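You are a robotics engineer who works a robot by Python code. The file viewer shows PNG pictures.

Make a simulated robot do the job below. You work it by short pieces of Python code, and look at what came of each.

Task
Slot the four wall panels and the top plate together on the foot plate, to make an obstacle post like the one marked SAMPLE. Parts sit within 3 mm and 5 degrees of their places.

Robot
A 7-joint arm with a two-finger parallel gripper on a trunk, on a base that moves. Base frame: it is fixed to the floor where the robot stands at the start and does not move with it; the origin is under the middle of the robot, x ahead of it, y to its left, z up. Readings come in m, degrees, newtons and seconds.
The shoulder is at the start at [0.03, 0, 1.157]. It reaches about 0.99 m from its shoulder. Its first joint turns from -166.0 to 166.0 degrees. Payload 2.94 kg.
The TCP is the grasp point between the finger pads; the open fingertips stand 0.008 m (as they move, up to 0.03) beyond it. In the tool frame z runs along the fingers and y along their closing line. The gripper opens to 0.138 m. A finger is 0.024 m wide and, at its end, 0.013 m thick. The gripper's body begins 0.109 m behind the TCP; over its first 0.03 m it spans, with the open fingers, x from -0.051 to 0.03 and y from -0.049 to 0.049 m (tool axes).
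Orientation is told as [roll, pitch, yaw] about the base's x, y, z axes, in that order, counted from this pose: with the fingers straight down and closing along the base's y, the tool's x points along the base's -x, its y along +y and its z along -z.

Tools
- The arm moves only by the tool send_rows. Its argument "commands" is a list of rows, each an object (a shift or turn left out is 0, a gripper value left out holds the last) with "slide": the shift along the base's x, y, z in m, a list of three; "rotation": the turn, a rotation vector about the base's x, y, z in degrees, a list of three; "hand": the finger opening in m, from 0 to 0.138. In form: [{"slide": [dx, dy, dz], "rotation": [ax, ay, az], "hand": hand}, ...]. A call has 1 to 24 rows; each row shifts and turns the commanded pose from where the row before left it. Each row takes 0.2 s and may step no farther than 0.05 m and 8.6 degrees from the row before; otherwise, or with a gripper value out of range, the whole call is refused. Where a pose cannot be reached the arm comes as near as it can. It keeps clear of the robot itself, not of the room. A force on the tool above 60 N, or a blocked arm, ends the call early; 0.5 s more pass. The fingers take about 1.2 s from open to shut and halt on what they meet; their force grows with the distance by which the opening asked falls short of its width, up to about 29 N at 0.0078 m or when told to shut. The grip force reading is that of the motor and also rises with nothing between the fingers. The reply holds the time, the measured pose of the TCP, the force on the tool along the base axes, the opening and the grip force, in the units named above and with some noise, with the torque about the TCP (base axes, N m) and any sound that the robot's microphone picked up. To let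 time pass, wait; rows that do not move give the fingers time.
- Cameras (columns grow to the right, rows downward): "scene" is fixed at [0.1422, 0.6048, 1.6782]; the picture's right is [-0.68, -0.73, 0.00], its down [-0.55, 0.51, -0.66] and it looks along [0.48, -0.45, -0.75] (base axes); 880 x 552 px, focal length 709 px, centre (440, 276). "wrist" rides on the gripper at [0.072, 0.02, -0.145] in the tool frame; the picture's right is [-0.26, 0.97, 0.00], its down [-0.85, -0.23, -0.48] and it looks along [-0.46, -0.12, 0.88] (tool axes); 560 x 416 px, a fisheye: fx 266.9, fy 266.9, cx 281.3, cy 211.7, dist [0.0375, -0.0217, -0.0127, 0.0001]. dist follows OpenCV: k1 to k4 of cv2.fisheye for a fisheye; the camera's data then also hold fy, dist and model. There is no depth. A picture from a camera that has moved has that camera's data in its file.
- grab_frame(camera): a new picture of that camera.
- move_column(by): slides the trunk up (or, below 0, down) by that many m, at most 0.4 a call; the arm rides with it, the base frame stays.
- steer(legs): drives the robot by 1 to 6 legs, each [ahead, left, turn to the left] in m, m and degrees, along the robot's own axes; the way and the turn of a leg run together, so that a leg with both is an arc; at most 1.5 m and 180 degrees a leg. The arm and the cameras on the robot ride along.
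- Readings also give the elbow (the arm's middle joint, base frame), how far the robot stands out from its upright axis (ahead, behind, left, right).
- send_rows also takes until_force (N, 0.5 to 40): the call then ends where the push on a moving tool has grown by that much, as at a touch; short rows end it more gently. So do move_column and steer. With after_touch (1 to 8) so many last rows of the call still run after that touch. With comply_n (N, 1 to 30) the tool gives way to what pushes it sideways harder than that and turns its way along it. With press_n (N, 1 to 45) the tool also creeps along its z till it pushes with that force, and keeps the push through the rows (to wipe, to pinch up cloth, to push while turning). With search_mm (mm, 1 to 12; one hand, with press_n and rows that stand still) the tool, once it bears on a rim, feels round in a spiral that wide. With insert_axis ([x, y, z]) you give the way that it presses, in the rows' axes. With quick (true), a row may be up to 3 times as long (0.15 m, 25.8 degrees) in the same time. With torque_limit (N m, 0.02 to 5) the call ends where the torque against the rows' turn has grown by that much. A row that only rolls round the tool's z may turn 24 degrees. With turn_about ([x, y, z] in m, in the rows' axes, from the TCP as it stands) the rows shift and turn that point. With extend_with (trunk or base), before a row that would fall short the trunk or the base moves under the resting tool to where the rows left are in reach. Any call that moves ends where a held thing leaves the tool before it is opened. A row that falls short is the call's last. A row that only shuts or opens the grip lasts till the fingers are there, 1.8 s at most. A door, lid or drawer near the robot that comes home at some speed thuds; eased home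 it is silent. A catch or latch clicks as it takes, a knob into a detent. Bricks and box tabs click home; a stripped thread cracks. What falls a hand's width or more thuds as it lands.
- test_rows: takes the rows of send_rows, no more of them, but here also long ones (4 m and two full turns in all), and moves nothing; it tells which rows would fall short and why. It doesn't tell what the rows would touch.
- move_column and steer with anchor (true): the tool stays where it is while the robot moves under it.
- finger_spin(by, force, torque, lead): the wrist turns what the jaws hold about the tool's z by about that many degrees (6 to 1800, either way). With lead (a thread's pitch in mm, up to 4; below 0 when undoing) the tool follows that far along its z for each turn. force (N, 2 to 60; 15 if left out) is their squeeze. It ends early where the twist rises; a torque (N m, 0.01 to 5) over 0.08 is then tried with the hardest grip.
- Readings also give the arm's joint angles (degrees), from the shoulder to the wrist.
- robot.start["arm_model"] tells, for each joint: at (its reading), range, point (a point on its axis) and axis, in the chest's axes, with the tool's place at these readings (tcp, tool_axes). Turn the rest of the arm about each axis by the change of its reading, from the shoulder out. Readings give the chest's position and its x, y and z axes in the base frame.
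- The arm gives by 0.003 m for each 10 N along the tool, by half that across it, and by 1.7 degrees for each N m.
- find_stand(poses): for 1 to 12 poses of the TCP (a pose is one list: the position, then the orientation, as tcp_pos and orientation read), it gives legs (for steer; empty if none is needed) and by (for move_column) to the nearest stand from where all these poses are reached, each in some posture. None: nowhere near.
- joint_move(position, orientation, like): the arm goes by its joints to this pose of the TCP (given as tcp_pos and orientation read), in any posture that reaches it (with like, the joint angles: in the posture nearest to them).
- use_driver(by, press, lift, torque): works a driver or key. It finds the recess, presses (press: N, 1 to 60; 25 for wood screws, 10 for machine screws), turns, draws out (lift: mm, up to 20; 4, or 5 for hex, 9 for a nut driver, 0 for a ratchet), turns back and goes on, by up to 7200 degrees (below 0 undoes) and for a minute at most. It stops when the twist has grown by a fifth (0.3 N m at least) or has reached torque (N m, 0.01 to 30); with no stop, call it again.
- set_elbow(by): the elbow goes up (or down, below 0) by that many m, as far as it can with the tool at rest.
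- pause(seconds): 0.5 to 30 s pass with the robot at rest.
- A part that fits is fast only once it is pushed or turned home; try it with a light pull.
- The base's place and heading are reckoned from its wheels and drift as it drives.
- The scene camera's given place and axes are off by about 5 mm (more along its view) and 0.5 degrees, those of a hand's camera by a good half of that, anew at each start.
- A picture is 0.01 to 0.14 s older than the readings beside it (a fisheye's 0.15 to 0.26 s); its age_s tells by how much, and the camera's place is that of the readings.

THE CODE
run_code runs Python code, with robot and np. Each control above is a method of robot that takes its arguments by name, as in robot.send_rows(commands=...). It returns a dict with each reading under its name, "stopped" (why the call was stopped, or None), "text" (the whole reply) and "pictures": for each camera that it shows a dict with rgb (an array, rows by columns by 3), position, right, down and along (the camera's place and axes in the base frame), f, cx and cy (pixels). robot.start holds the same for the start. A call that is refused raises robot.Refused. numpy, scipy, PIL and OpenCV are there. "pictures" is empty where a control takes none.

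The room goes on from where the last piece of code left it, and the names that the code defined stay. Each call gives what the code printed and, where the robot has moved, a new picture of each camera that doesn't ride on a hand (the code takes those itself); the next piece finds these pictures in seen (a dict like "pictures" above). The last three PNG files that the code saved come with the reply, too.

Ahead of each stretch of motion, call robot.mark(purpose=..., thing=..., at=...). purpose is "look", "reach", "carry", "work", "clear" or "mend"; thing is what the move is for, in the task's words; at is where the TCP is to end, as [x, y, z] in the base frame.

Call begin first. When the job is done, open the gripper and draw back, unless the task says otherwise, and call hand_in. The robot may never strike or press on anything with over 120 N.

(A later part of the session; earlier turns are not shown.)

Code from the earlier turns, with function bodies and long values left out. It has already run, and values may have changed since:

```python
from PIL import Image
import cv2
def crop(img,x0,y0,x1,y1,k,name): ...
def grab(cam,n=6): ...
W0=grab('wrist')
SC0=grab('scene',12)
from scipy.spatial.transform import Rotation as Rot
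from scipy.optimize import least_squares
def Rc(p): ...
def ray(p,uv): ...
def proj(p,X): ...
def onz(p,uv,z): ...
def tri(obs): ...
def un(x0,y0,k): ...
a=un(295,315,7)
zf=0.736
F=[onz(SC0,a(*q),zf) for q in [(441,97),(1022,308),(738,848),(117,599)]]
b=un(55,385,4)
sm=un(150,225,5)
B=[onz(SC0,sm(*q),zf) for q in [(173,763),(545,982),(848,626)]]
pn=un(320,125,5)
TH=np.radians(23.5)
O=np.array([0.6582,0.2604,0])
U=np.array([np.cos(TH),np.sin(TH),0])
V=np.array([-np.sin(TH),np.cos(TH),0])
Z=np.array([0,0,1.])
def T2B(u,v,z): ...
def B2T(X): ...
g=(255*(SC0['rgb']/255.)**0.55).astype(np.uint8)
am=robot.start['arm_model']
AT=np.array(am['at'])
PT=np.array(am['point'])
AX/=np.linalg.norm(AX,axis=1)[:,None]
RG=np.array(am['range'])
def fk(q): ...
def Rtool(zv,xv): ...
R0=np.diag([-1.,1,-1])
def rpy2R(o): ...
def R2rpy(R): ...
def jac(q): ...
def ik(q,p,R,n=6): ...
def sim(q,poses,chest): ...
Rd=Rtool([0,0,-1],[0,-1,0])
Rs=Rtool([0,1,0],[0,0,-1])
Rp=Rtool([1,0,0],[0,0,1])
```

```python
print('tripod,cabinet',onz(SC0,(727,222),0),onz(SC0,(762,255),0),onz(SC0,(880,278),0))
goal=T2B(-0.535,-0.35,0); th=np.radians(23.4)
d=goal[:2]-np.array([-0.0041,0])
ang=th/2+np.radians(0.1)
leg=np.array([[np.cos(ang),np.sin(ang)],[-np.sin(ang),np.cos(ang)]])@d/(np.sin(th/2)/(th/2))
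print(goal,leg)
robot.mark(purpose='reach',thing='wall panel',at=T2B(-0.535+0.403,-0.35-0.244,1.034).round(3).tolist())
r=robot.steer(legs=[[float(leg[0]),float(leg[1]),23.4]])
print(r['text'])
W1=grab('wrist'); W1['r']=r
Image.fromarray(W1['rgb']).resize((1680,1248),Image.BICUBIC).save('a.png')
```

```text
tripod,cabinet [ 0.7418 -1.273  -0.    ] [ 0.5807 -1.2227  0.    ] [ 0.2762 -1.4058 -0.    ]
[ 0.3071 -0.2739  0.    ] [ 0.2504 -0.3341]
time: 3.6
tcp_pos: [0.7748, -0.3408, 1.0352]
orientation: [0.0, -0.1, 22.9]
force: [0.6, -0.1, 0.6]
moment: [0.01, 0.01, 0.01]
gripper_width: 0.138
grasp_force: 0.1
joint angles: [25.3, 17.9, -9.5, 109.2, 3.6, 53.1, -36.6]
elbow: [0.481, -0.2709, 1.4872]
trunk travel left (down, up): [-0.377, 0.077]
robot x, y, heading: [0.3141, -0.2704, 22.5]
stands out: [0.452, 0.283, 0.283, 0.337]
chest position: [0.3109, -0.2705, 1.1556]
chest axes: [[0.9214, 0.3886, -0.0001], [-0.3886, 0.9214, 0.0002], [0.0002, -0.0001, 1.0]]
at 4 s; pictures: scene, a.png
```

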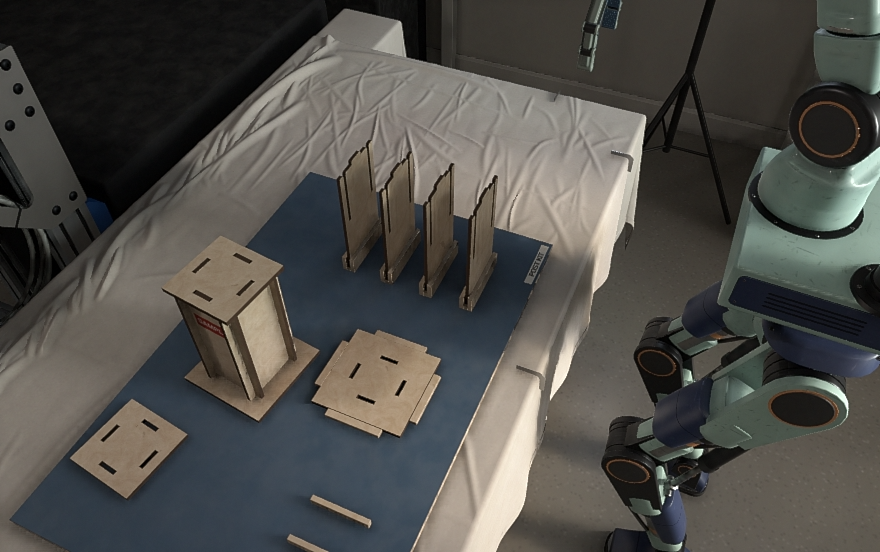

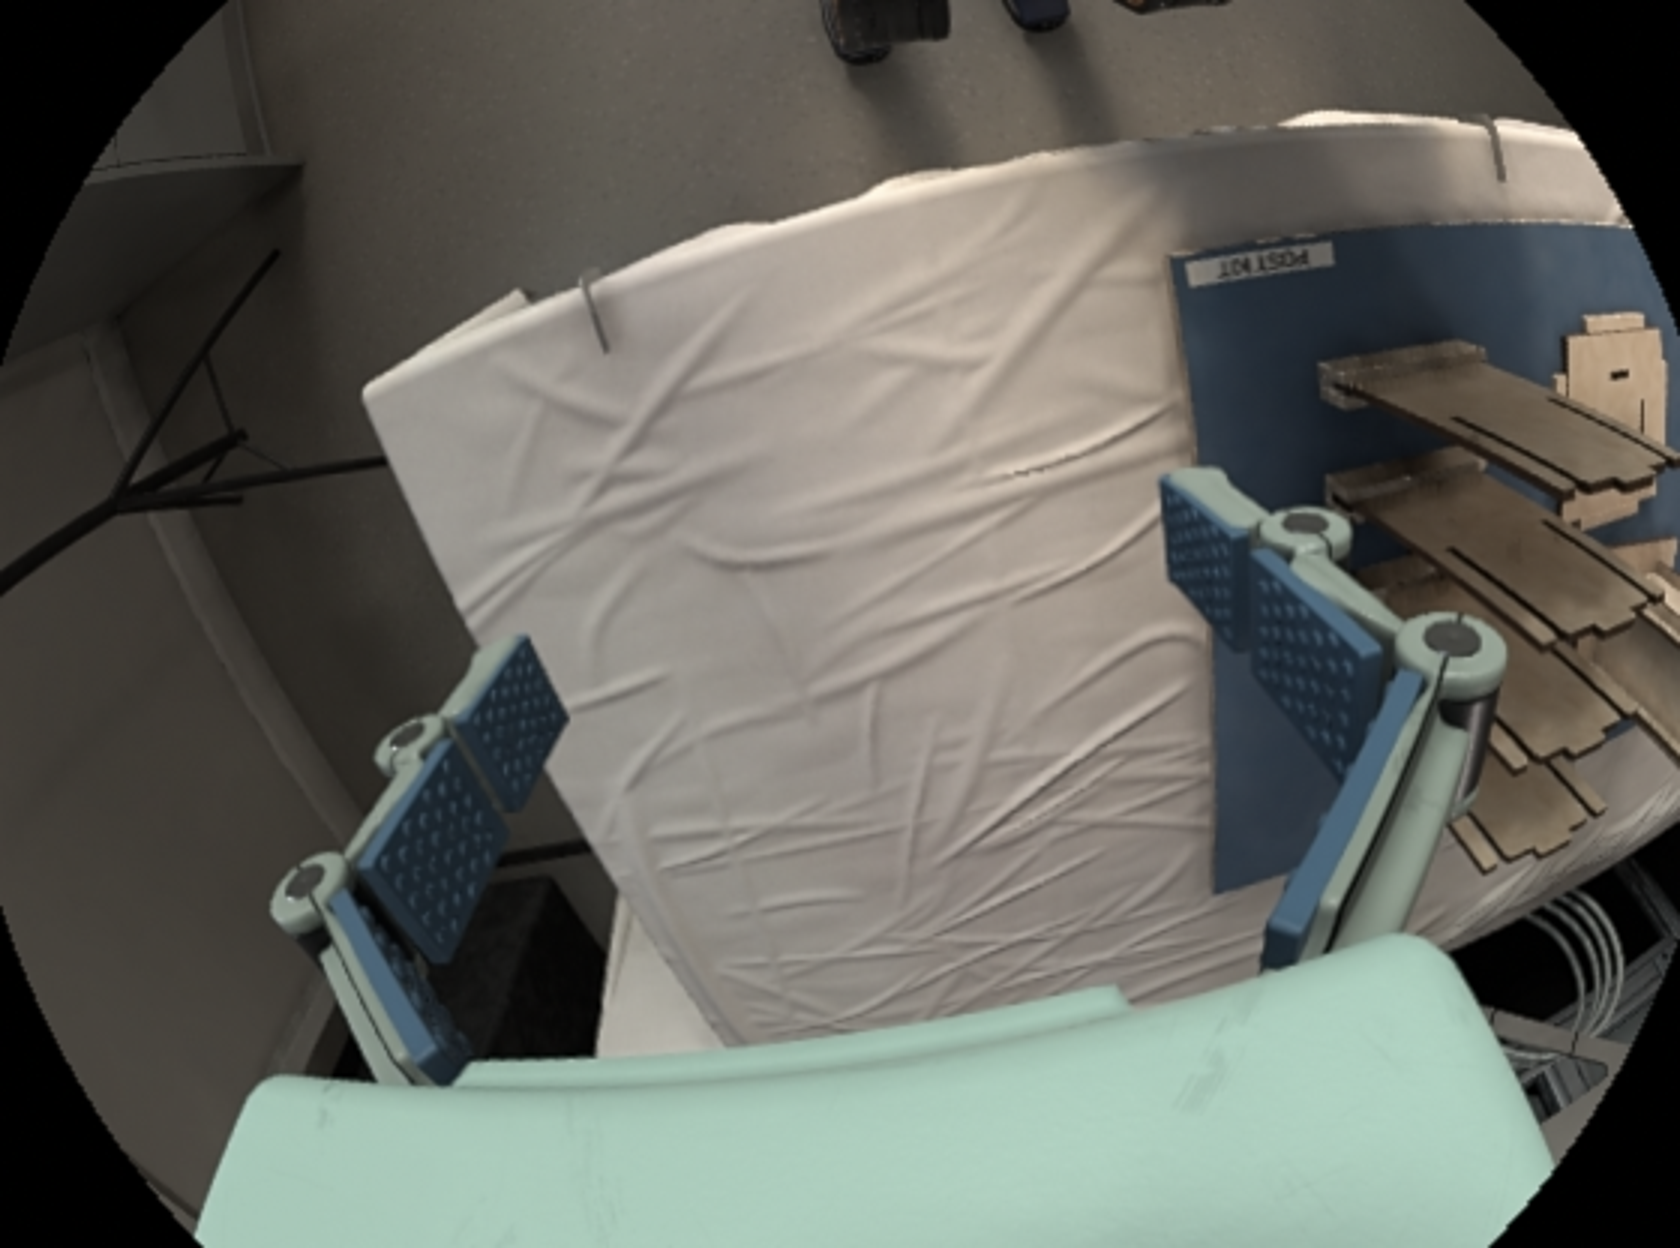

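```python
ps=[robot.grab_frame(camera='wrist') for i in range(6)]
for f in ps: print(f['taken'],f['pictures']['wrist']['position'],f['pictures']['wrist']['along'])
print(ps[0]['text'])
last=r
def pose(r=None):
    r=r or last
    return np.array(r['tcp_pos']),rpy2R(r['orientation'])
def show(r):
    p,R=pose(r)
    f=np.array(r['force']);m=np.array(r['moment'])
    print('t',r['time'],'T',B2T(p),'rpy',r['orientation'],'F(uvz)',np.array([f@U,f@V,f[2]]).round(1),'M',np.array([m@U,m@V,m[2]]).round(2),'w',r['gripper_width'],'g',r['grasp_force'],'stop',r['stopped'])
    print('   q',r['joint angles'],'chest',r['chest position'])
    known=('time','tcp_pos','orientation','force:','moment','gripper_width','grasp_force','joint angles','elbow','trunk','robot x','stands','chest')
    for l in r['text'].split('\n'):
        if not l.startswith(known): print('   >',l)
def mkrows(p0,R0_,wps,step=0.04,astep=7.5,hand=None,ease=True):
    # smooth path through waypoints (p,R)
    from scipy.interpolate import PchipInterpolator
    from scipy.spatial.transform import Slerp
    P=[p0]+[np.array(w[0]) for w in wps];Rs_=Rot.from_matrix([R0_]+[w[1] for w in wps])
    s=[0]
    for i in range(1,len(P)):
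        s.append(s[-1]+max(np.linalg.norm(P[i]-P[i-1])/step,np.degrees((Rs_[i]*Rs_[i-1].inv()).magnitude())/astep,1e-3))
    f=PchipInterpolator(s,B2T(np.array(P)));sl=Slerp(s,Rs_)
    n=max(1,int(np.ceil(s[-1]+(1 if ease and s[-1]>1 else 0))))
    while True:
        wts=np.ones(n)
        if ease and n>2: wts[0]=wts[-1]=0.5
        ts=np.clip(np.r_[0,np.cumsum(wts)]/wts.sum()*s[-1],0,s[-1])
        pp=np.array([T2B(*x) for x in f(ts)]);rr=sl(ts)
        rows=[{'slide':(pp[i+1]-pp[i]).tolist(),'rotation':(rr[i+1]*rr[i].inv()).as_rotvec(degrees=True).tolist()} for i in range(n)]
        if max(np.linalg.norm(x['slide']) for x in rows)<0.0495 and max(np.linalg.norm(x['rotation']) for x in rows)<8.55: break
        n+=1
    if hand is not None: rows[0]['hand']=hand
    return rows
CMD=pose(r)
def send(rows,**kw):
    global last,CMD
    r=robot.send_rows(commands=rows,**kw); last=r
    p,R=CMD
    for x in rows:
        p=p+np.array(x.get('slide',[0,0,0]));R=Rot.from_rotvec(x.get('rotation',[0,0,0]),degrees=True).as_matrix()@R
    pm,Rm=pose(r)
    show(r); print('   meas-cmd (uvz mm)',((B2T(pm)-B2T(p))*1000).round(1),'deg',(Rot.from_matrix(Rm@R.T).as_rotvec(degrees=True)@np.stack([U,V,Z],1)).round(2))
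    CMD=(p,R) if (r['stopped'] is None and not any(k in kw for k in('press_n','comply_n','turn_about'))) else (pm,Rm)
    return r
def go(wps,test=False,step=0.04,astep=7.5,hand=None,**kw):
    rows=mkrows(*CMD,wps,step,astep,hand)
    if test: print(len(rows),robot.test_rows(commands=rows[:24])['text']);return
    return send(rows,**kw)
RD=Rtool(-Z,-V)
def Rz(a): return Rot.from_euler('z',a,degrees=True).as_matrix()
go([(T2B(-0.02,-0.40,1.035),Rz(-40)@RD),(T2B(0.077,-0.246,1.0),RD)],test=True,hand=0.035)
```

```text
[ 0.7003 -0.3505  1.1795] [ 0.4714  0.0635 -0.8796]
 [ 0.7003 -0.3505  1.1795] [ 0.4714  0.0635 -0.8796]
 [ 0.7003 -0.3505  1.1795] [ 0.4714  0.0635 -0.8796]
 [ 0.7003 -0.3505  1.1795] [ 0.4714  0.0635 -0.8796]
 [ 0.7003 -0.3505  1.1795] [ 0.4714  0.0635 -0.8796]
 [ 0.7003 -0.3505  1.1795] [ 0.4714  0.0635 -0.8796]
taken
14 every row is in reach
at 4 s; pictures: scene
```

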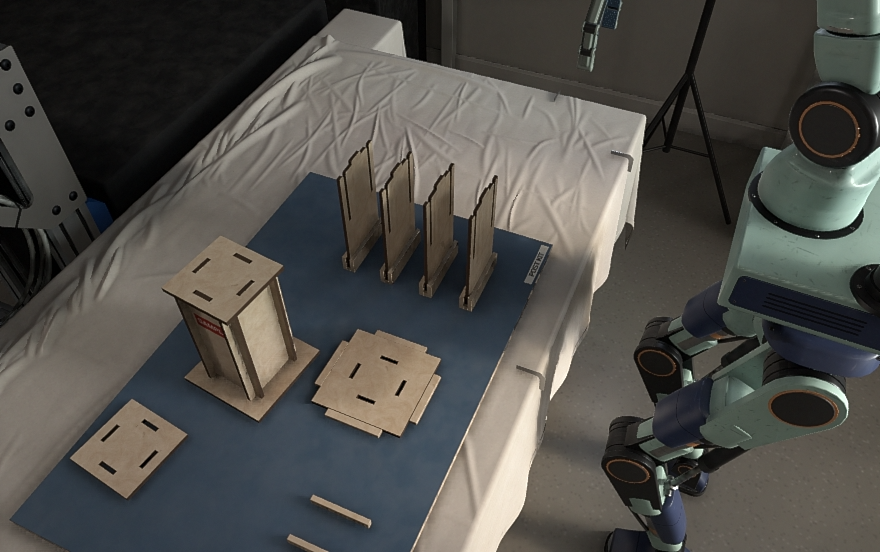

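```python
VIEWS={}
def snap(name,n=6,save=True):
    w=grab('wrist',n); s=grab('scene',n); w['r']=last; s['r']=last
    VIEWS['w'+name]=w; VIEWS['s'+name]=s
    if save: Image.fromarray(w['rgb']).resize((1680,1248),Image.BICUBIC).save('w'+name+'.png')
    return w,s
VIEWS['s0']=SC0
snap('1',save=False)
robot.mark(purpose='reach',thing='wall panel',at=T2B(0.077,-0.246,1.0).round(3).tolist())
go([(T2B(-0.03,-0.39,1.025),Rz(-42)@RD)],hand=0.035)
snap('2')
go([(T2B(0.077,-0.246,1.0),RD)])
snap('3');
```

```text
t 5.8 T [-0.0295 -0.39    1.0242] rpy [0.1, 0.1, 71.5] F(uvz) [ 0.4 -1.1 -0.1] M [0.02 0.01 0.  ] w 0.0346 g 0.1 stop None
   q [9.3, 22.7, 6.2, 103.6, -3.0, 53.9, -50.4] chest [0.311, -0.2705, 1.1556]
   > joints allow a turn about the tool's z of: [270.0, -170.0]
   meas-cmd (uvz mm) [ 0.5 -0.  -0.8] deg [-0.01  0.14 -0.  ]
t 7.7 T [ 0.076  -0.2456  0.9958] rpy [-0.1, 0.1, 113.8] F(uvz) [ 1.   0.  -0.1] M [-0.02  0.03 -0.03] w 0.0346 g 0.1 stop None
   q [-0.7, 41.8, 16.2, 77.8, -12.3, 62.1, -72.1] chest [0.3111, -0.2705, 1.1556]
   > joints allow a turn about the tool's z of: [280.0, -120.0]
   meas-cmd (uvz mm) [-1.   0.4 -4.2] deg [-0.1 -0.1  0.3]
at 8 s; pictures: scene, w2.png, w3.png
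```

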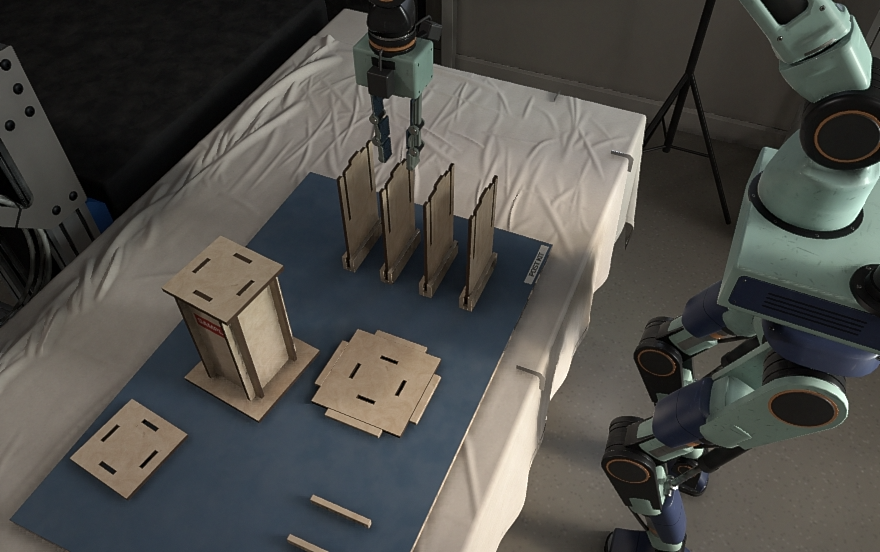

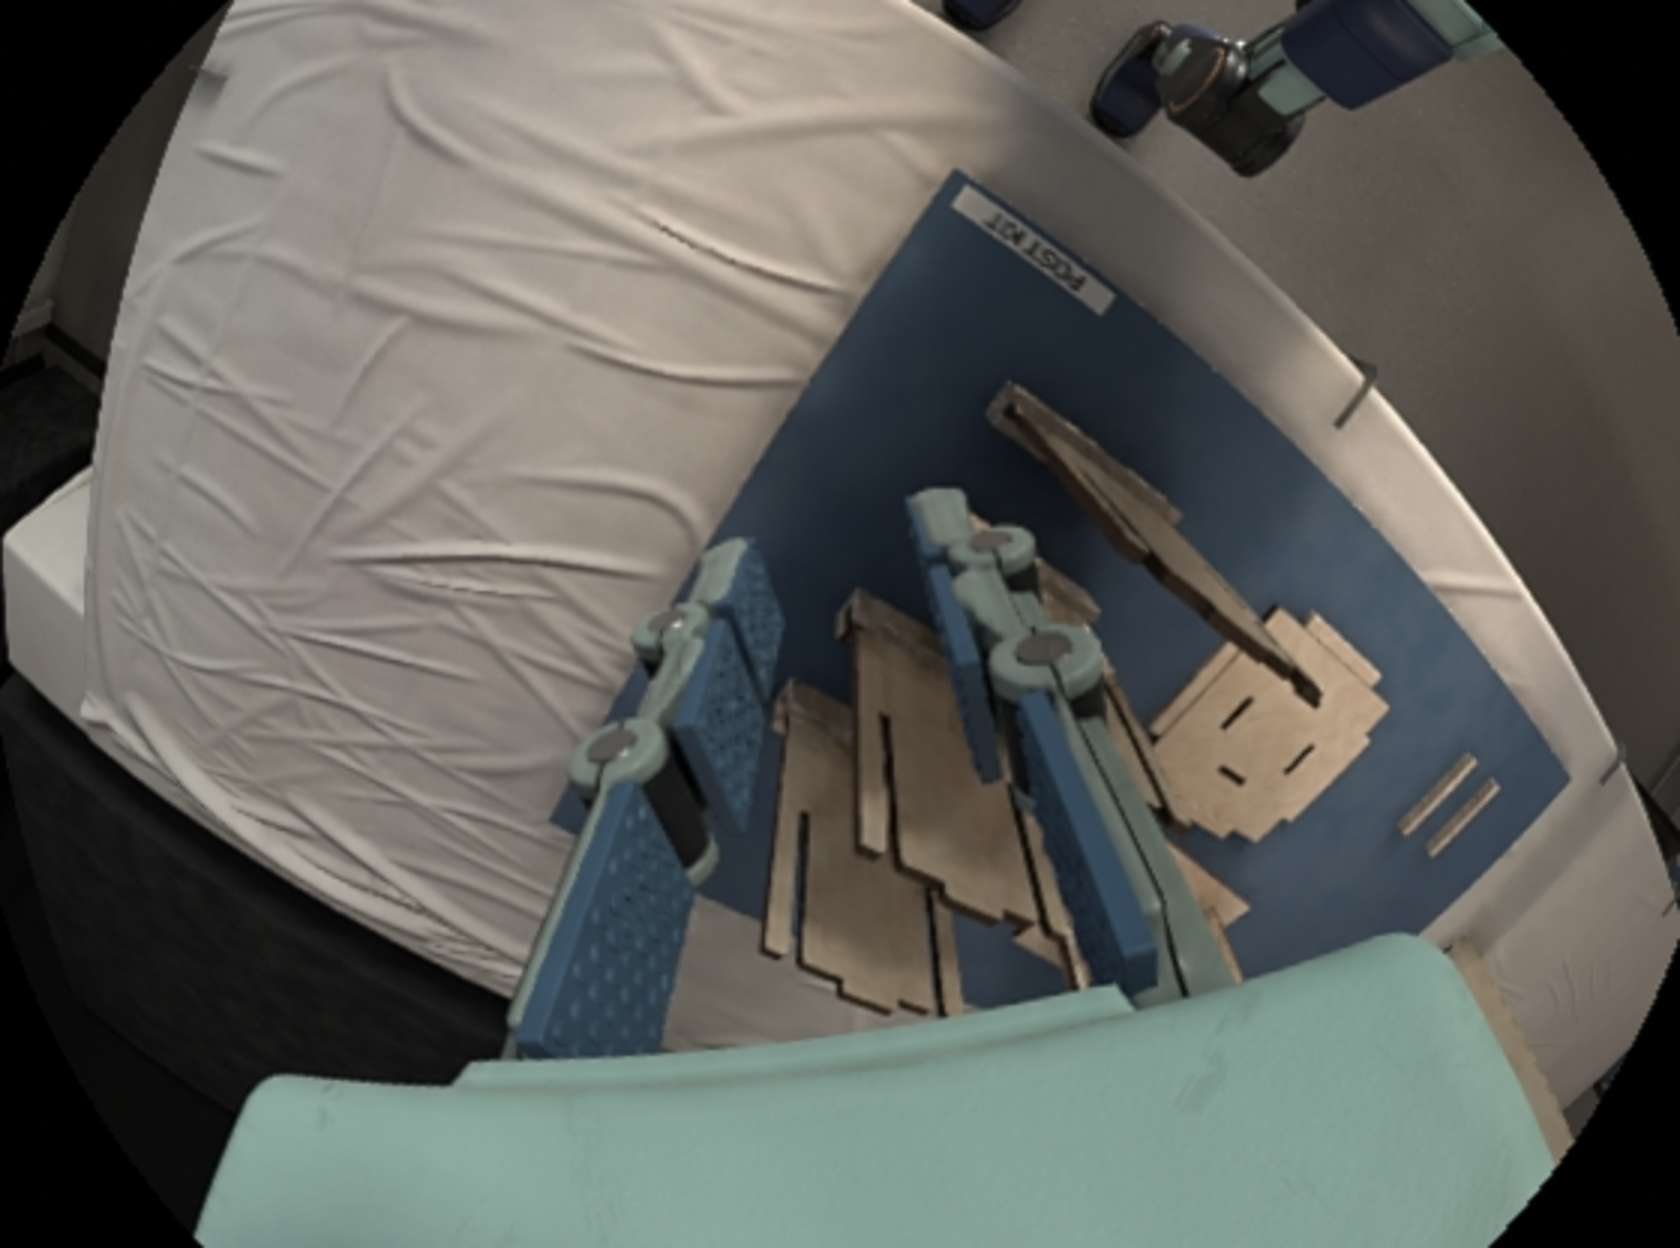

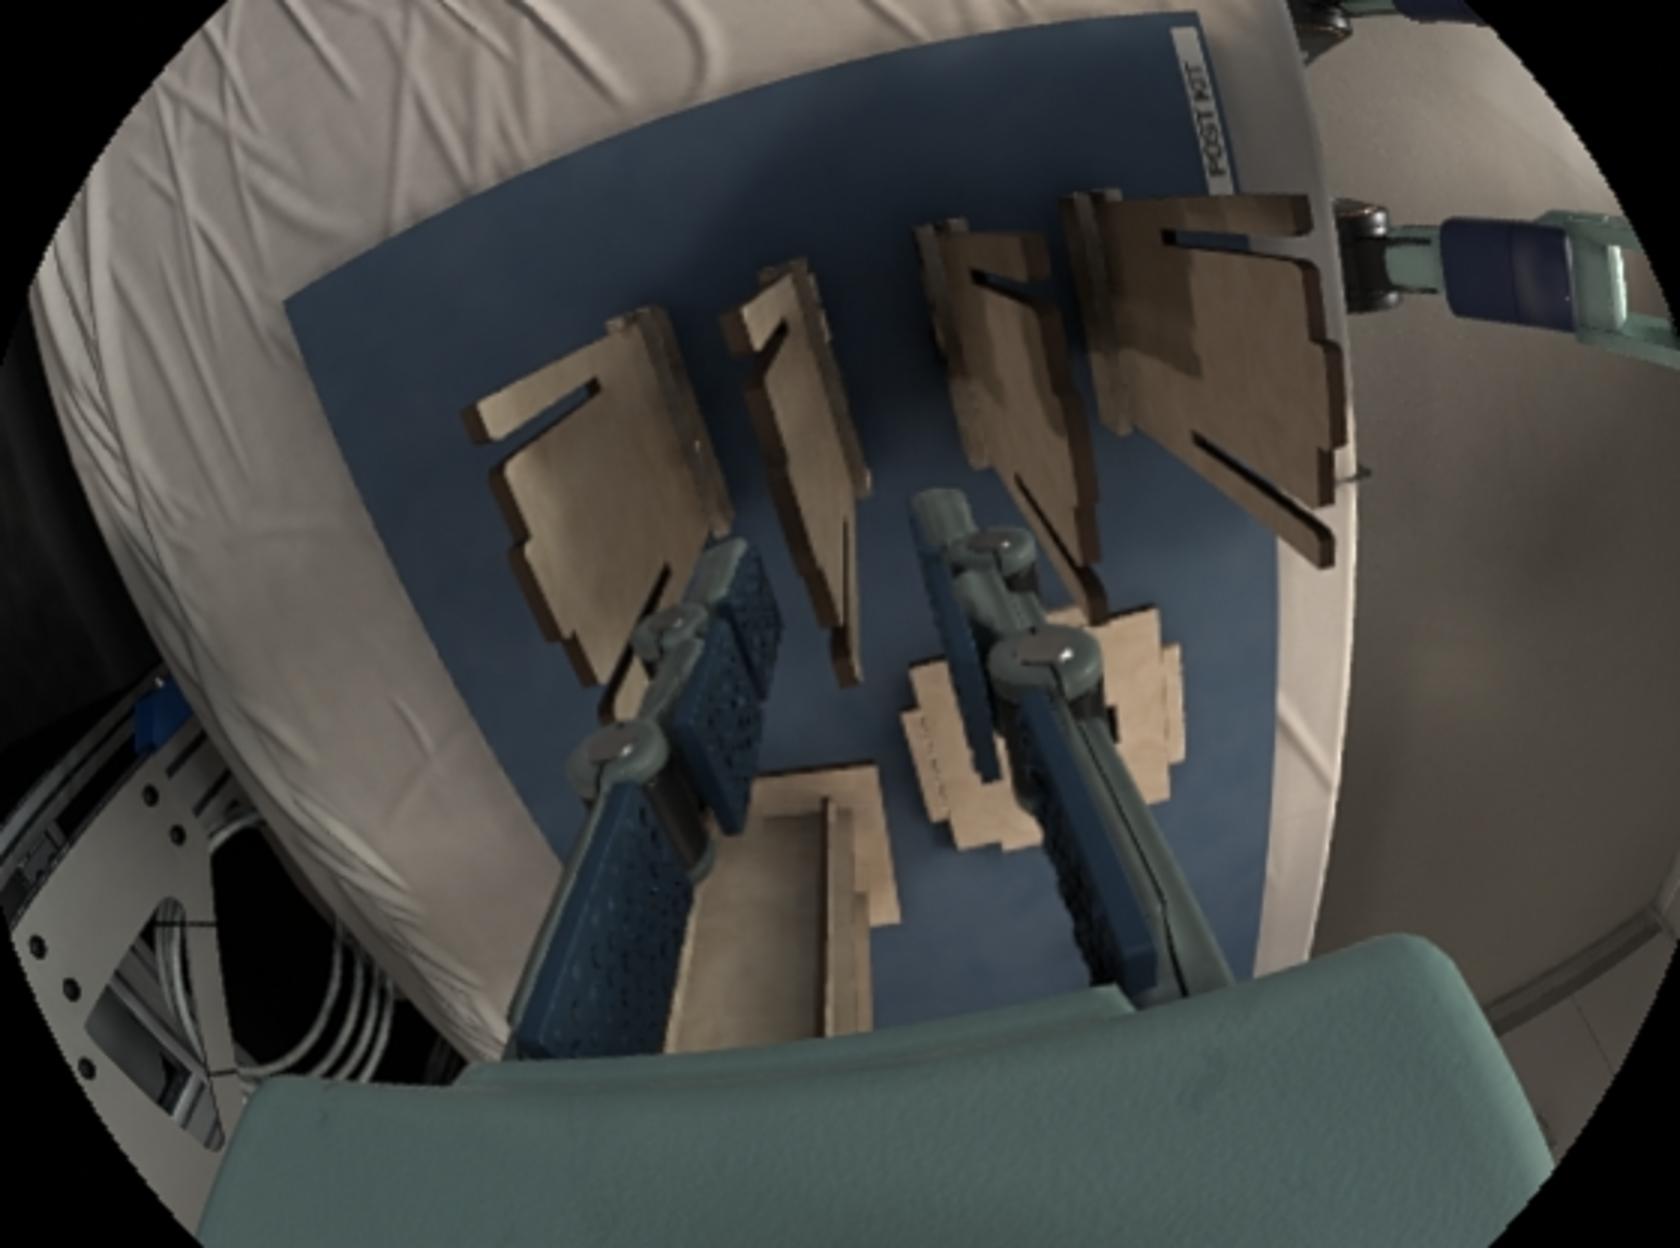

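```python
import copy
from scipy.ndimage import map_coordinates, gaussian_filter
MT=np.stack([U,V,Z],1)   # table->base
for k in ['w1','w2','w3']:
    w=VIEWS[k];p,R=pose(w['r']);print(k,R.T@(w['position']-p),Rot.from_matrix(R.T@Rc(w)).as_rotvec(degrees=True))
def rv(x): return Rot.from_rotvec(np.array(x,float),degrees=True).as_matrix()
# parameters: lengths in mm, angles deg, table frame
PAR={'shape':np.array([55,200,15,6,40,3.2,6,100.]), # W,H,tw,th,sc,sw,t,slot end
     'plate':np.array([75,58,15.2,3.2,15.4,3.4]),
     'foot':np.array([0,0,736,0,0,0.]),'sfoot':np.array([196,54,736,0,0,-7.]),'stop':np.array([196,54,942,0,0,-7.]),'top':np.array([280,249,736,0,0,-8.]),
     'P1':np.array([-72,-246,840,0,0,0.]),'P2':np.array([3,-246,840,0,0,0.]),'P3':np.array([77,-246,840,0,0,0.]),'P4':np.array([151,-246,840,0,0,0.]),
     'scam':np.zeros(6),'wcam':np.zeros(6)}
def cam(k,P):
    w=VIEWS[k]
    if '_R' not in w: w['_R']=MT.T@Rc(w); w['_p']=B2T(w['position'])*1000
    c=P['scam' if k[0]=='s' else 'wcam']
    p=w['_p']+w['_R']@c[:3];R=w['_R']@rv(c[3:])
    if 'd'+k in P: d=P['d'+k];p=p+d[:3];R=rv(d[3:])@R
    return p,R
def pj(k,P,X,cr=None):
    p,R=cr or cam(k,P);w=VIEWS[k];c=(np.atleast_2d(X)-p)@R
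    if k[0]=='w':
        r=np.hypot(c[:,0],c[:,1])+1e-12; t=np.arctan2(r,c[:,2]); d=w['dist']
        td=t*(1+d[0]*t**2+d[1]*t**4+d[2]*t**6+d[3]*t**8)
        return np.stack([w['cx']+w['f']*td*c[:,0]/r,w['cy']+w['fy']*td*c[:,1]/r],1)-0.5
    return np.stack([w['cx']+w['f']*c[:,0]/c[:,2],w['cy']+w['f']*c[:,1]/c[:,2]],1)-0.5
def loops(o,P):
    W,H,tw,th,sc,sw,t,se=P['shape'];h=H/2;e=h-se
    if o[0]=='P':
        return [np.array([(-W,-h),(-tw,-h),(-tw,-h-th),(tw,-h-th),(tw,-h),(W,-h),(W,h),(sc+sw,h),(sc+sw,e),(sc-sw,e),(sc-sw,h),(tw,h),(tw,h+th),(-tw,h+th),(-tw,h),(-sc+sw,h),(-sc+sw,e),(-sc-sw,e),(-sc-sw,h),(-W,h)])]
    pl=P['plate'];a,l,w=(pl[0],pl[2],pl[3]) if 'foot' in o else (pl[1],pl[4],pl[5])
    rect=lambda x,y,a,b:np.array([(x-a,y-b),(x+a,y-b),(x+a,y+b),(x-a,y+b)])
    return [rect(0,0,a,a)]+[rect(*q)[::-1] for q in [(sc,0,w,l),(-sc,0,w,l),(0,sc,l,w),(0,-sc,l,w)]]
RP0=np.array([[0,0,1],[1,0,0],[0,1,0.]])  # local x->v, y->z, z->u
BASE={}
def frame(o,P):
    x=P[o];t=P['shape'][6]
    if o[0]=='P': return x[:3],rv(x[3:])@BASE.get(o,RP0)
    R=rv(x[3:]);return x[:3]-R[:,2]*t/2,R
def edges(o,P):
    L=loops(o,P);A=np.concatenate(L);B=np.concatenate([np.roll(l,-1,0) for l in L]);return A,B
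def pts3(o,P,ei,s,f):
    A,B=edges(o,P);p,R=frame(o,P);xy=A[ei]+(B[ei]-A[ei])*s[:,None]
    return np.c_[xy,f*P['shape'][6]/2]@R.T+p
def inside(o,P,xy):
    A,B=edges(o,P);x=xy[:,0,None];y=xy[:,1,None]
    c=((A[:,1]>y)!=(B[:,1]>y))&(x<(B[:,0]-A[:,0])*(y-A[:,1])/(B[:,1]-A[:,1]+1e-12)+A[:,0]);return c.sum(1)%2==1
def occluded(X,cp,objs,P):
    occ=np.zeros(len(X),bool);t=P['shape'][6]
    for o in objs:
        p,R=frame(o,P);x=(X-p)@R;c=(cp-p)@R;d=c-x;Ln=np.linalg.norm(d,axis=1)
        for zz in np.linspace(-t/2,t/2,9):
            s=(zz-x[:,2])/(d[:,2]+1e-12);ok=(s*Ln>0.5)&(s<1)
            occ|=ok&inside(o,P,x[:,:2]+d[:,:2]*s[:,None])
    return occ
def samples(k,o,objs,P,dpx=2.0,margin=2.0):
    A,B=edges(o,P);cr=cam(k,P);ei=[];ss=[];ff=[]
    for f in(1,-1):
        n_=len(A);a=pj(k,P,pts3(o,P,np.arange(n_),np.zeros(n_),np.full(n_,f)),cr);b=pj(k,P,pts3(o,P,np.arange(n_),np.ones(n_),np.full(n_,f)),cr)
        for i in range(n_):
            l=np.linalg.norm(a[i]-b[i]);lm=np.linalg.norm(A[i]-B[i]);m=min(0.5,max(margin/lm,0.6*margin/(l+1e-6)))
            if l<2 and margin>0: continue
            n=max(1,int(l*(1-2*m)/dpx));s=m+(1-2*m)*(np.arange(n)+0.5)/n
            ei+=[i]*n;ss+=list(s);ff+=[f]*n
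    ei,ss,ff=map(np.array,(ei,ss,ff));X=pts3(o,P,ei,ss,ff);uv=pj(k,P,X,cr);h,w=VIEWS[k]['rgb'].shape[:2]
    c=(X-cr[0])@cr[1]
    ok=~occluded(X,cr[0],objs,P)&(uv[:,0]>4)&(uv[:,0]<w-5)&(uv[:,1]>4)&(uv[:,1]<h-5)&(c[:,2]>0.45*np.linalg.norm(c,axis=1))
    return ei[ok],ss[ok],ff[ok],uv[ok]
def overlay(k,objs,P,box=None,z=3,name='a.png',gam=0.7,M=None):
    im=VIEWS[k]['rgb'];x0,y0,x1,y1=box or (0,0,im.shape[1],im.shape[0])
    c=im[y0:y1,x0:x1]/255.;c=(255*np.clip(c/np.percentile(c,99.7),0,1)**gam).astype(np.uint8)
    g=np.array(Image.fromarray(c).resize(((x1-x0)*z,(y1-y0)*z),Image.BICUBIC))
    for o in objs:
        uv=samples(k,o,objs,P,6/z,0)[3]
        for u,v in uv: cv2.circle(g,(int(((u+.5-x0)*z-.5)*16),int(((v+.5-y0)*z-.5)*16)),12,(0,255,0),-1,cv2.LINE_AA,4)
    for m in (M or []):
        if m['k']==k:
            for u,v in m['uv']: cv2.circle(g,(int(((u+.5-x0)*z-.5)*16),int(((v+.5-y0)*z-.5)*16)),16,(255,0,0),-1,cv2.LINE_AA,4)
    Image.fromarray(g).save(name)
ALL=['P1','P2','P3','P4','foot','sfoot','stop','top']
overlay('w3',ALL,PAR,(130,40,470,320),4,'a.png');overlay('w2',ALL,PAR,(230,100,500,360),4,'b.png');overlay('s0',ALL,PAR,(50,120,520,520),3,'c.png')
```

```text
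w1 [ 0.0722  0.0201 -0.1444] [-19.76   -25.9478 102.7245]
w2 [ 0.0719  0.0209 -0.1442] [-19.9516 -26.1723 102.6347]
w3 [ 0.0726  0.0189 -0.1464] [-19.9932 -25.9705 102.7605]
at 8 s; pictures: a.png, b.png, c.png
```

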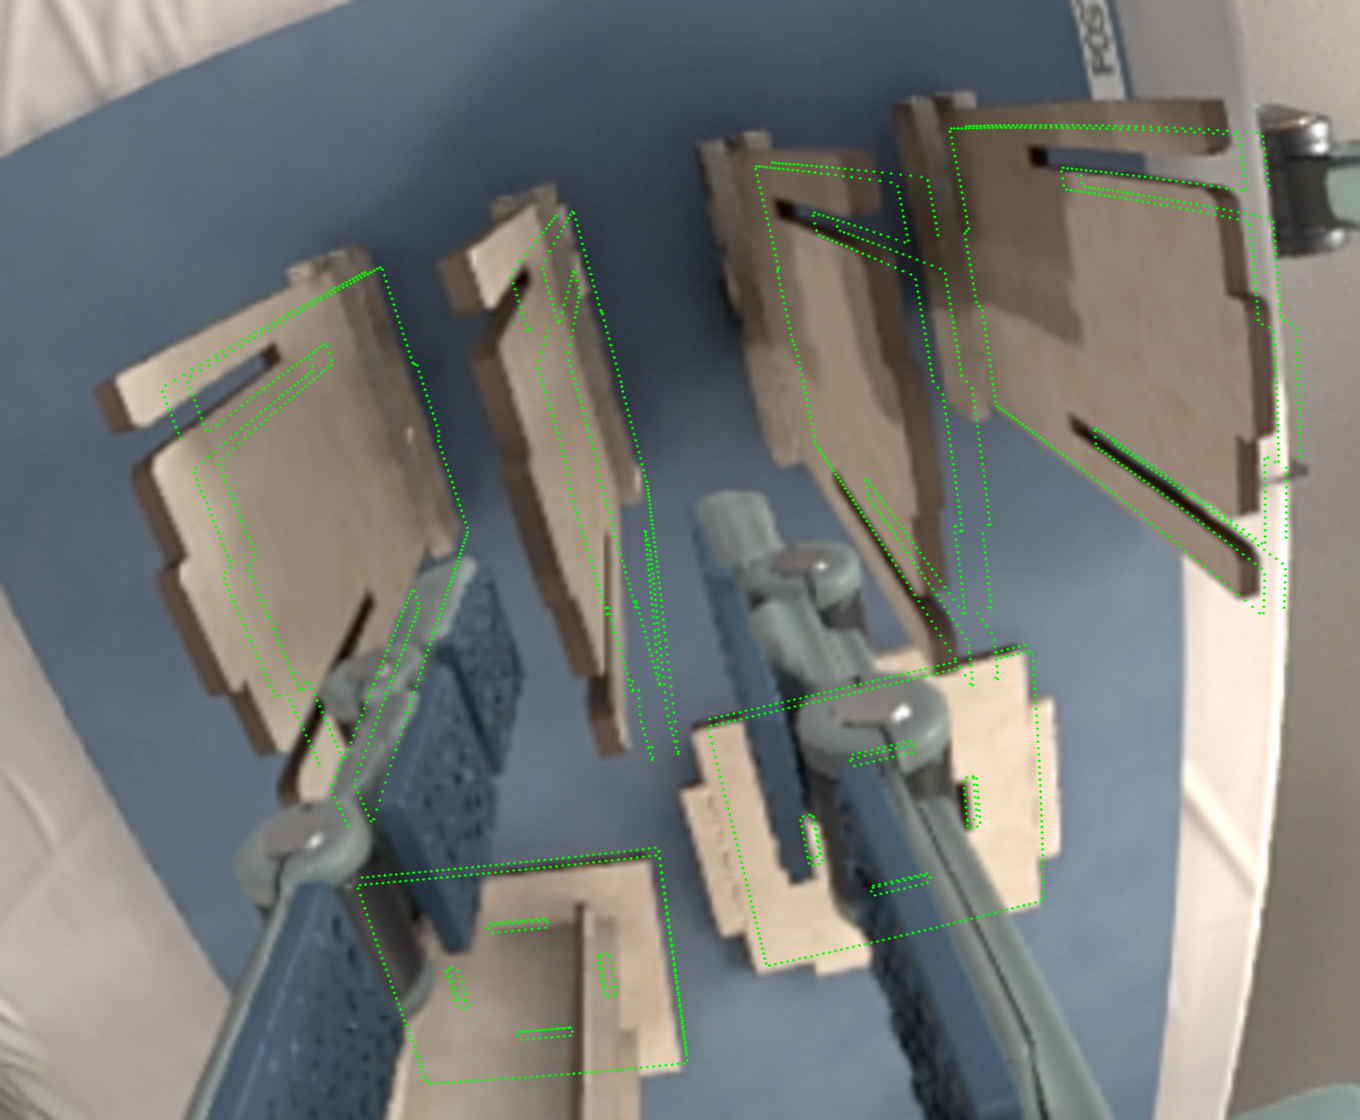

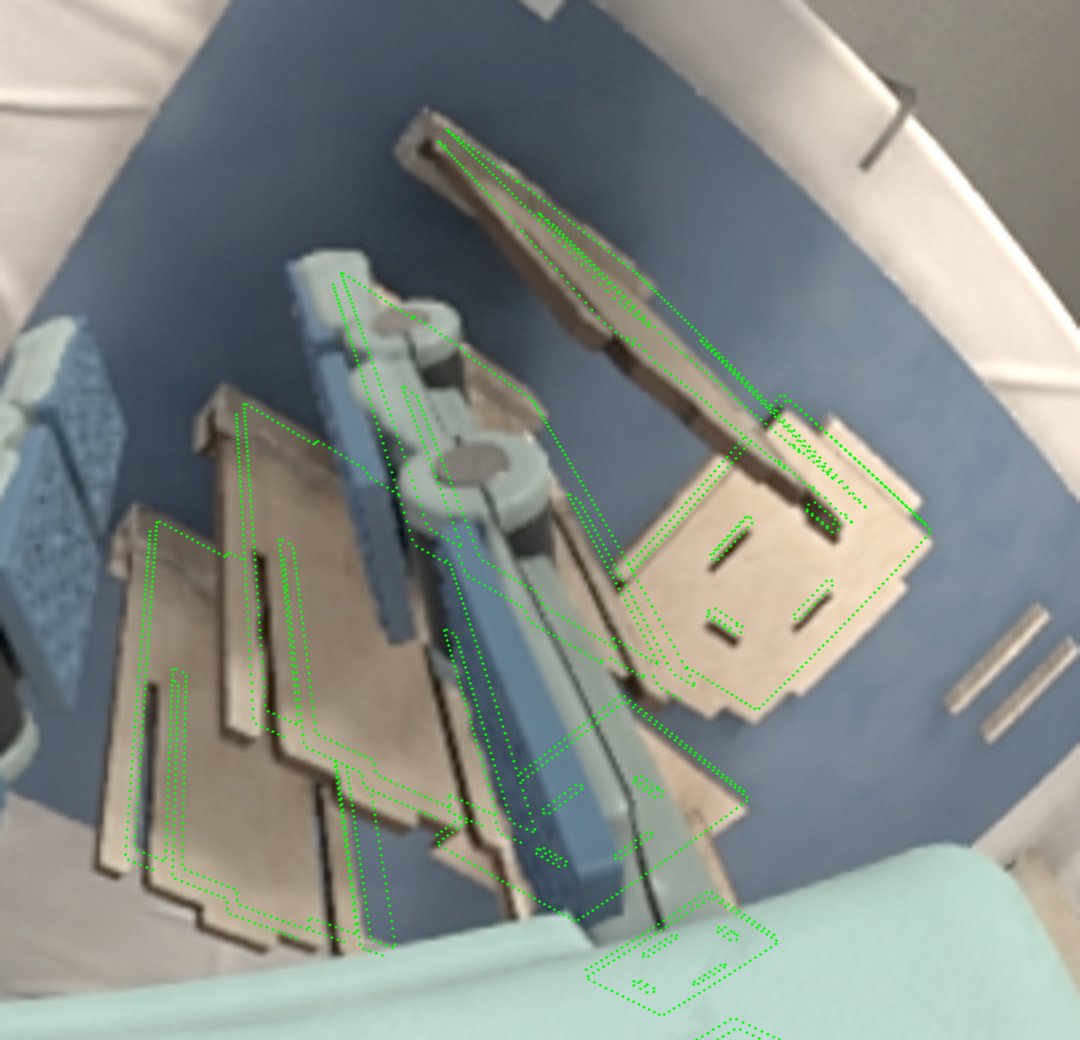

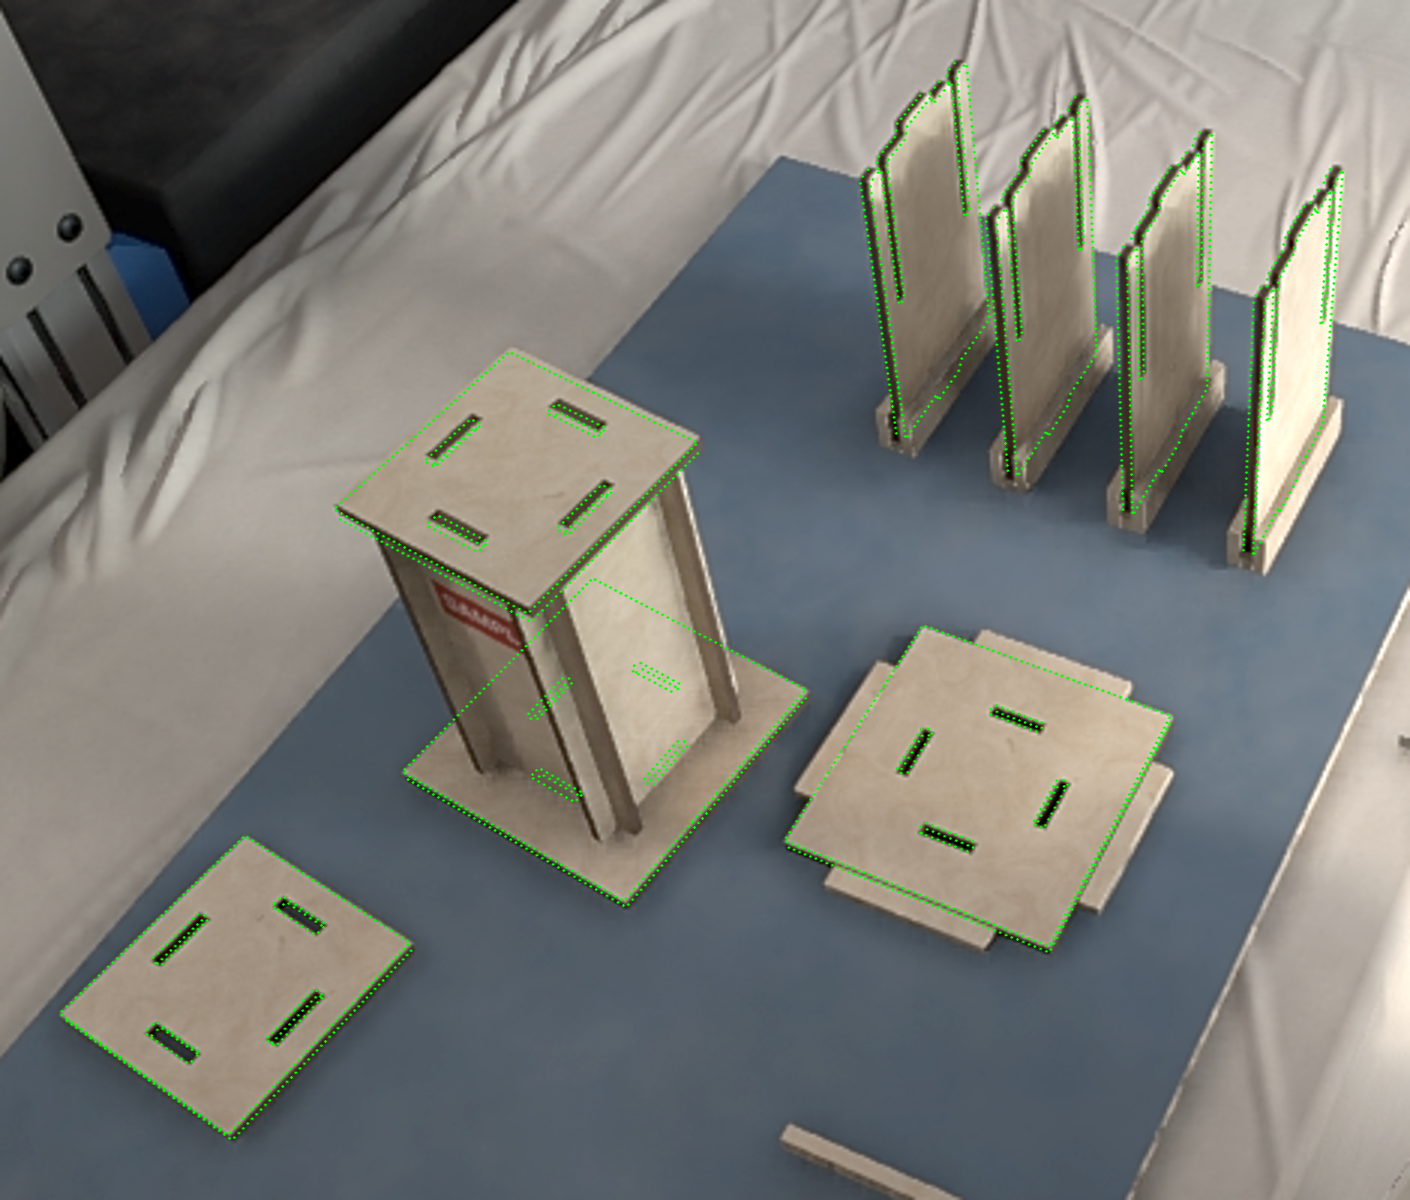

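```python
print(robot.grab_frame(camera='wrist')['pictures']['wrist']['position'],VIEWS['w3']['position'])
def lp(o,P,expr,f):
    W,H,tw,th,sc,sw,t,se=P['shape'];h=H/2;e=h-se;a=P['plate'][0 if 'foot' in o else 1]
    xy=eval(expr);p,R=frame(o,P);return R@np.array([xy[0],xy[1],f*t/2])+p
u3=un(130,40,4);u2=un(230,100,4);u1=un(0,0,3)
PTS=[]
def add(k,o,f,conv,lst):
    for e,q in lst: PTS.append((k,o,compile(e,'','eval'),f,np.array(conv(*q))))
add('w3','P4',-1,u3,[('-W,h',(112,378)),('-tw,h+th',(177,566)),('tw,h+th',(228,690)),('-sc,e',(276,352)),('sc,e',(370,597))])
add('w3','P3',-1,u3,[('-W,h',(463,248)),('W,h',(625,750)),('-sc,e',(526,278)),('sc,e',(609,535))])
add('w3','P2',1,u3,[('-W,h',(840,152)),('-sc,e',(778,207)),('sc,e',(835,472))])
add('w3','P1',1,u3,[('-W,h',(1203,101)),('-sc,e',(1031,155)),('sc,e',(1073,423)),('W,h',(1240,597)),('tw,h',(1238,438)),('-tw,h',(1231,295))])
add('w3','foot',1,u3,[('a,-a',(693,729)),('-a,-a',(1026,651)),('a,a',(757,972)),('-sc,0',(963,805))])
add('w3','sfoot',1,u3,[('-a,-a',(649,861)),('-a,a',(681,1069))])
add('w2','P4',-1,u2,[('-W,h',(103,863)),('-sc,e',(152,684)),('-tw,h+th',(202,920)),('tw,h+th',(270,944))])
add('w2','P3',-1,u2,[('-W,h',(227,729)),('-sc,e',(260,554)),('tw,h+th',(418,821))])
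add('w2','foot',1,u2,[('-a,-a',(785,408)),('-a,a',(933,542)),('a,a',(753,722)),('0,-sc',(730,550)),('sc,0',(723,632)),('0,sc',(812,612))])
add('w1','P1',-1,u1,[('-sc,e',(1456,419)),('sc,e',(1551,399))])
add('w1','P2',-1,u1,[('-sc,e',(1452,549)),('sc,e',(1544,521))])
add('w1','foot',1,u1,[('-sc,0',(1620,375)),('-a,-a',(1567,337))])
for o in ['P1','P2','P3','P4']:
    for e in ['-W,h','W,h','sc,e','-sc,e','W,-h']: PTS.append(('s0',o,compile(e,'','eval'),-1,pj('s0',PAR,lp(o,PAR,e,-1))[0]))
for o in ['foot','sfoot','top','stop']:
    for e in ['a,a','-a,a','a,-a','-a,-a']: PTS.append(('s0',o,compile(e,'','eval'),1,pj('s0',PAR,lp(o,PAR,e,1))[0]))
PRI={'shape':(PAR['shape'].copy(),np.array([2,3,1,1,1,.3,.3,3])),'plate':(PAR['plate'].copy(),np.array([2,3,1,.5,1,.5])),
 'scam':(np.zeros(6),np.array([15,15,15,1,1,1.])),'wcam':(np.zeros(6),np.array([3,3,4,.3,.3,.3]))}
for o in ALL: PRI[o]=(PAR[o].copy(),np.array([50,50,50,.1,1,2]) if o[0]=='P' else np.array([50,50,50,.02,.02,5]))
def addview(k,sp=0.5,sa=0.12): PAR['d'+k]=np.zeros(6);PRI['d'+k]=(np.zeros(6),np.array([sp]*3+[sa]*3))
for k in ['w1','w2','w3']: addview(k)
def solve(free,pts=(),M=(),extra=None,verbose=True,sig=0.5):
    idx={};x0=[];n=0
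    for k in free: idx[k]=slice(n,n+len(PAR[k]));n+=len(PAR[k]);x0+=list(PAR[k])
    def unpack(x):
        P=dict(PAR)
        for k in free:P[k]=x[idx[k]]
        return P
    def res(x):
        P=unpack(x);r=[];cs={}
        def C(k):
            if k not in cs: cs[k]=cam(k,P)
            return cs[k]
        for k,o,e,f,uv in pts: r.append((pj(k,P,lp(o,P,e,f),C(k))[0]-uv)/0.8)
        for m in M:
            d=((pj(m['k'],P,pts3(m['o'],P,m['ei'],m['s'],m['f']),C(m['k']))-m['uv'])*m['n']).sum(1)/sig
            r.append(np.sign(d)*np.sqrt(np.log1p(d*d))*m['w'])
        for k in free: r.append((P[k]-PRI[k][0])/PRI[k][1])
        if extra: r.append(np.array(extra(P),float).ravel())
        return np.concatenate(r)
    s=least_squares(res,np.array(x0,float),method='lm',max_nfev=12*(n+1),xtol=1e-5,ftol=1e-5)
    sd=np.sqrt(np.diag(np.linalg.inv(s.jac.T@s.jac)))
    for k in free:
        PAR[k]=s.x[idx[k]].copy()
        if verbose: print(k,PAR[k].round(2),'+-',sd[idx[k]].round(2))
    if verbose: print('cost',s.cost,len(s.fun))
def ex0(P): return [(P[o][2]-P['P1'][2])/0.1 for o in ['P2','P3','P4']]+[(P['sfoot'][2]-P['foot'][2])/1,(P['stop'][0]-P['sfoot'][0])/.3,(P['stop'][1]-P['sfoot'][1])/.3]
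FREE=['shape','plate','scam','wcam','dw1','dw2','dw3']+ALL
solve(FREE,PTS,extra=ex0)
overlay('w3',ALL,PAR,(130,40,470,320),4,'a.png');overlay('w2',ALL,PAR,(230,100,500,360),4,'b.png');overlay('w1',ALL,PAR,(420,90,560,300),5,'c.png')
```

```text
[ 0.8375 -0.0084  1.1423] [ 0.8375 -0.0084  1.1423]
shape [ 55.22 201.29  14.96   5.65  40.02   3.2    5.81  99.85] +- [0.48 1.8  0.32 0.67 0.36 0.3  0.29 0.92]
plate [75.63 58.51 15.2   3.2  15.4   3.4 ] +- [0.58 0.6  1.   0.5  1.   0.5 ]
scam [ 3.8  -1.88 -6.56  0.26 -0.52 -0.36] +- [5.44 6.15 7.22 0.26 0.26 0.22]
wcam [ 1.62  0.66  1.3  -0.1  -0.25 -0.06] +- [1.81 2.04 3.28 0.15 0.19 0.22]
dw1 [-0.06  0.02  0.03  0.05  0.02  0.02] +- [0.49 0.49 0.49 0.11 0.11 0.11]
dw2 [ 0.19  0.04  0.23 -0.05 -0.12  0.08] +- [0.48 0.47 0.47 0.09 0.1  0.1 ]
dw3 [-0.13 -0.06 -0.27 -0.02  0.03 -0.12] +- [0.49 0.49 0.47 0.1  0.11 0.11]
P1 [ -62.5  -251.88  841.32   -0.02   -0.35    0.42] +- [1.38 1.23 4.21 0.1  0.33 0.46]
P2 [  12.85 -251.77  841.32    0.     -0.07    0.1 ] +- [1.64 1.4  4.21 0.1  0.38 0.54]
P3 [  88.49 -250.81  841.32    0.05   -0.16    0.82] +- [1.99 1.61 4.21 0.1  0.32 0.43]
P4 [ 164.1  -250.57  841.31    0.01    0.24    0.08] +- [2.42 1.86 4.21 0.1  0.36 0.54]
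foot [  6.86  -1.17 740.15   0.     0.     0.31] +- [2.03 2.41 4.77 0.02 0.02 0.36]
sfoot [203.33  55.1  740.21  -0.    -0.    -6.46] +- [3.11 3.1  4.79 0.02 0.02 0.43]
stop [203.34  55.11 946.61  -0.    -0.    -6.4 ] +- [3.12 3.11 4.26 0.02 0.02 0.51]
top [286.91 251.74 738.67  -0.    -0.    -7.38] +- [ 7.52  5.2  10.77  0.02  0.02  0.5 ]
cost 23.20539820752541 256
at 8 s; pictures: a.png, b.png, c.png
```

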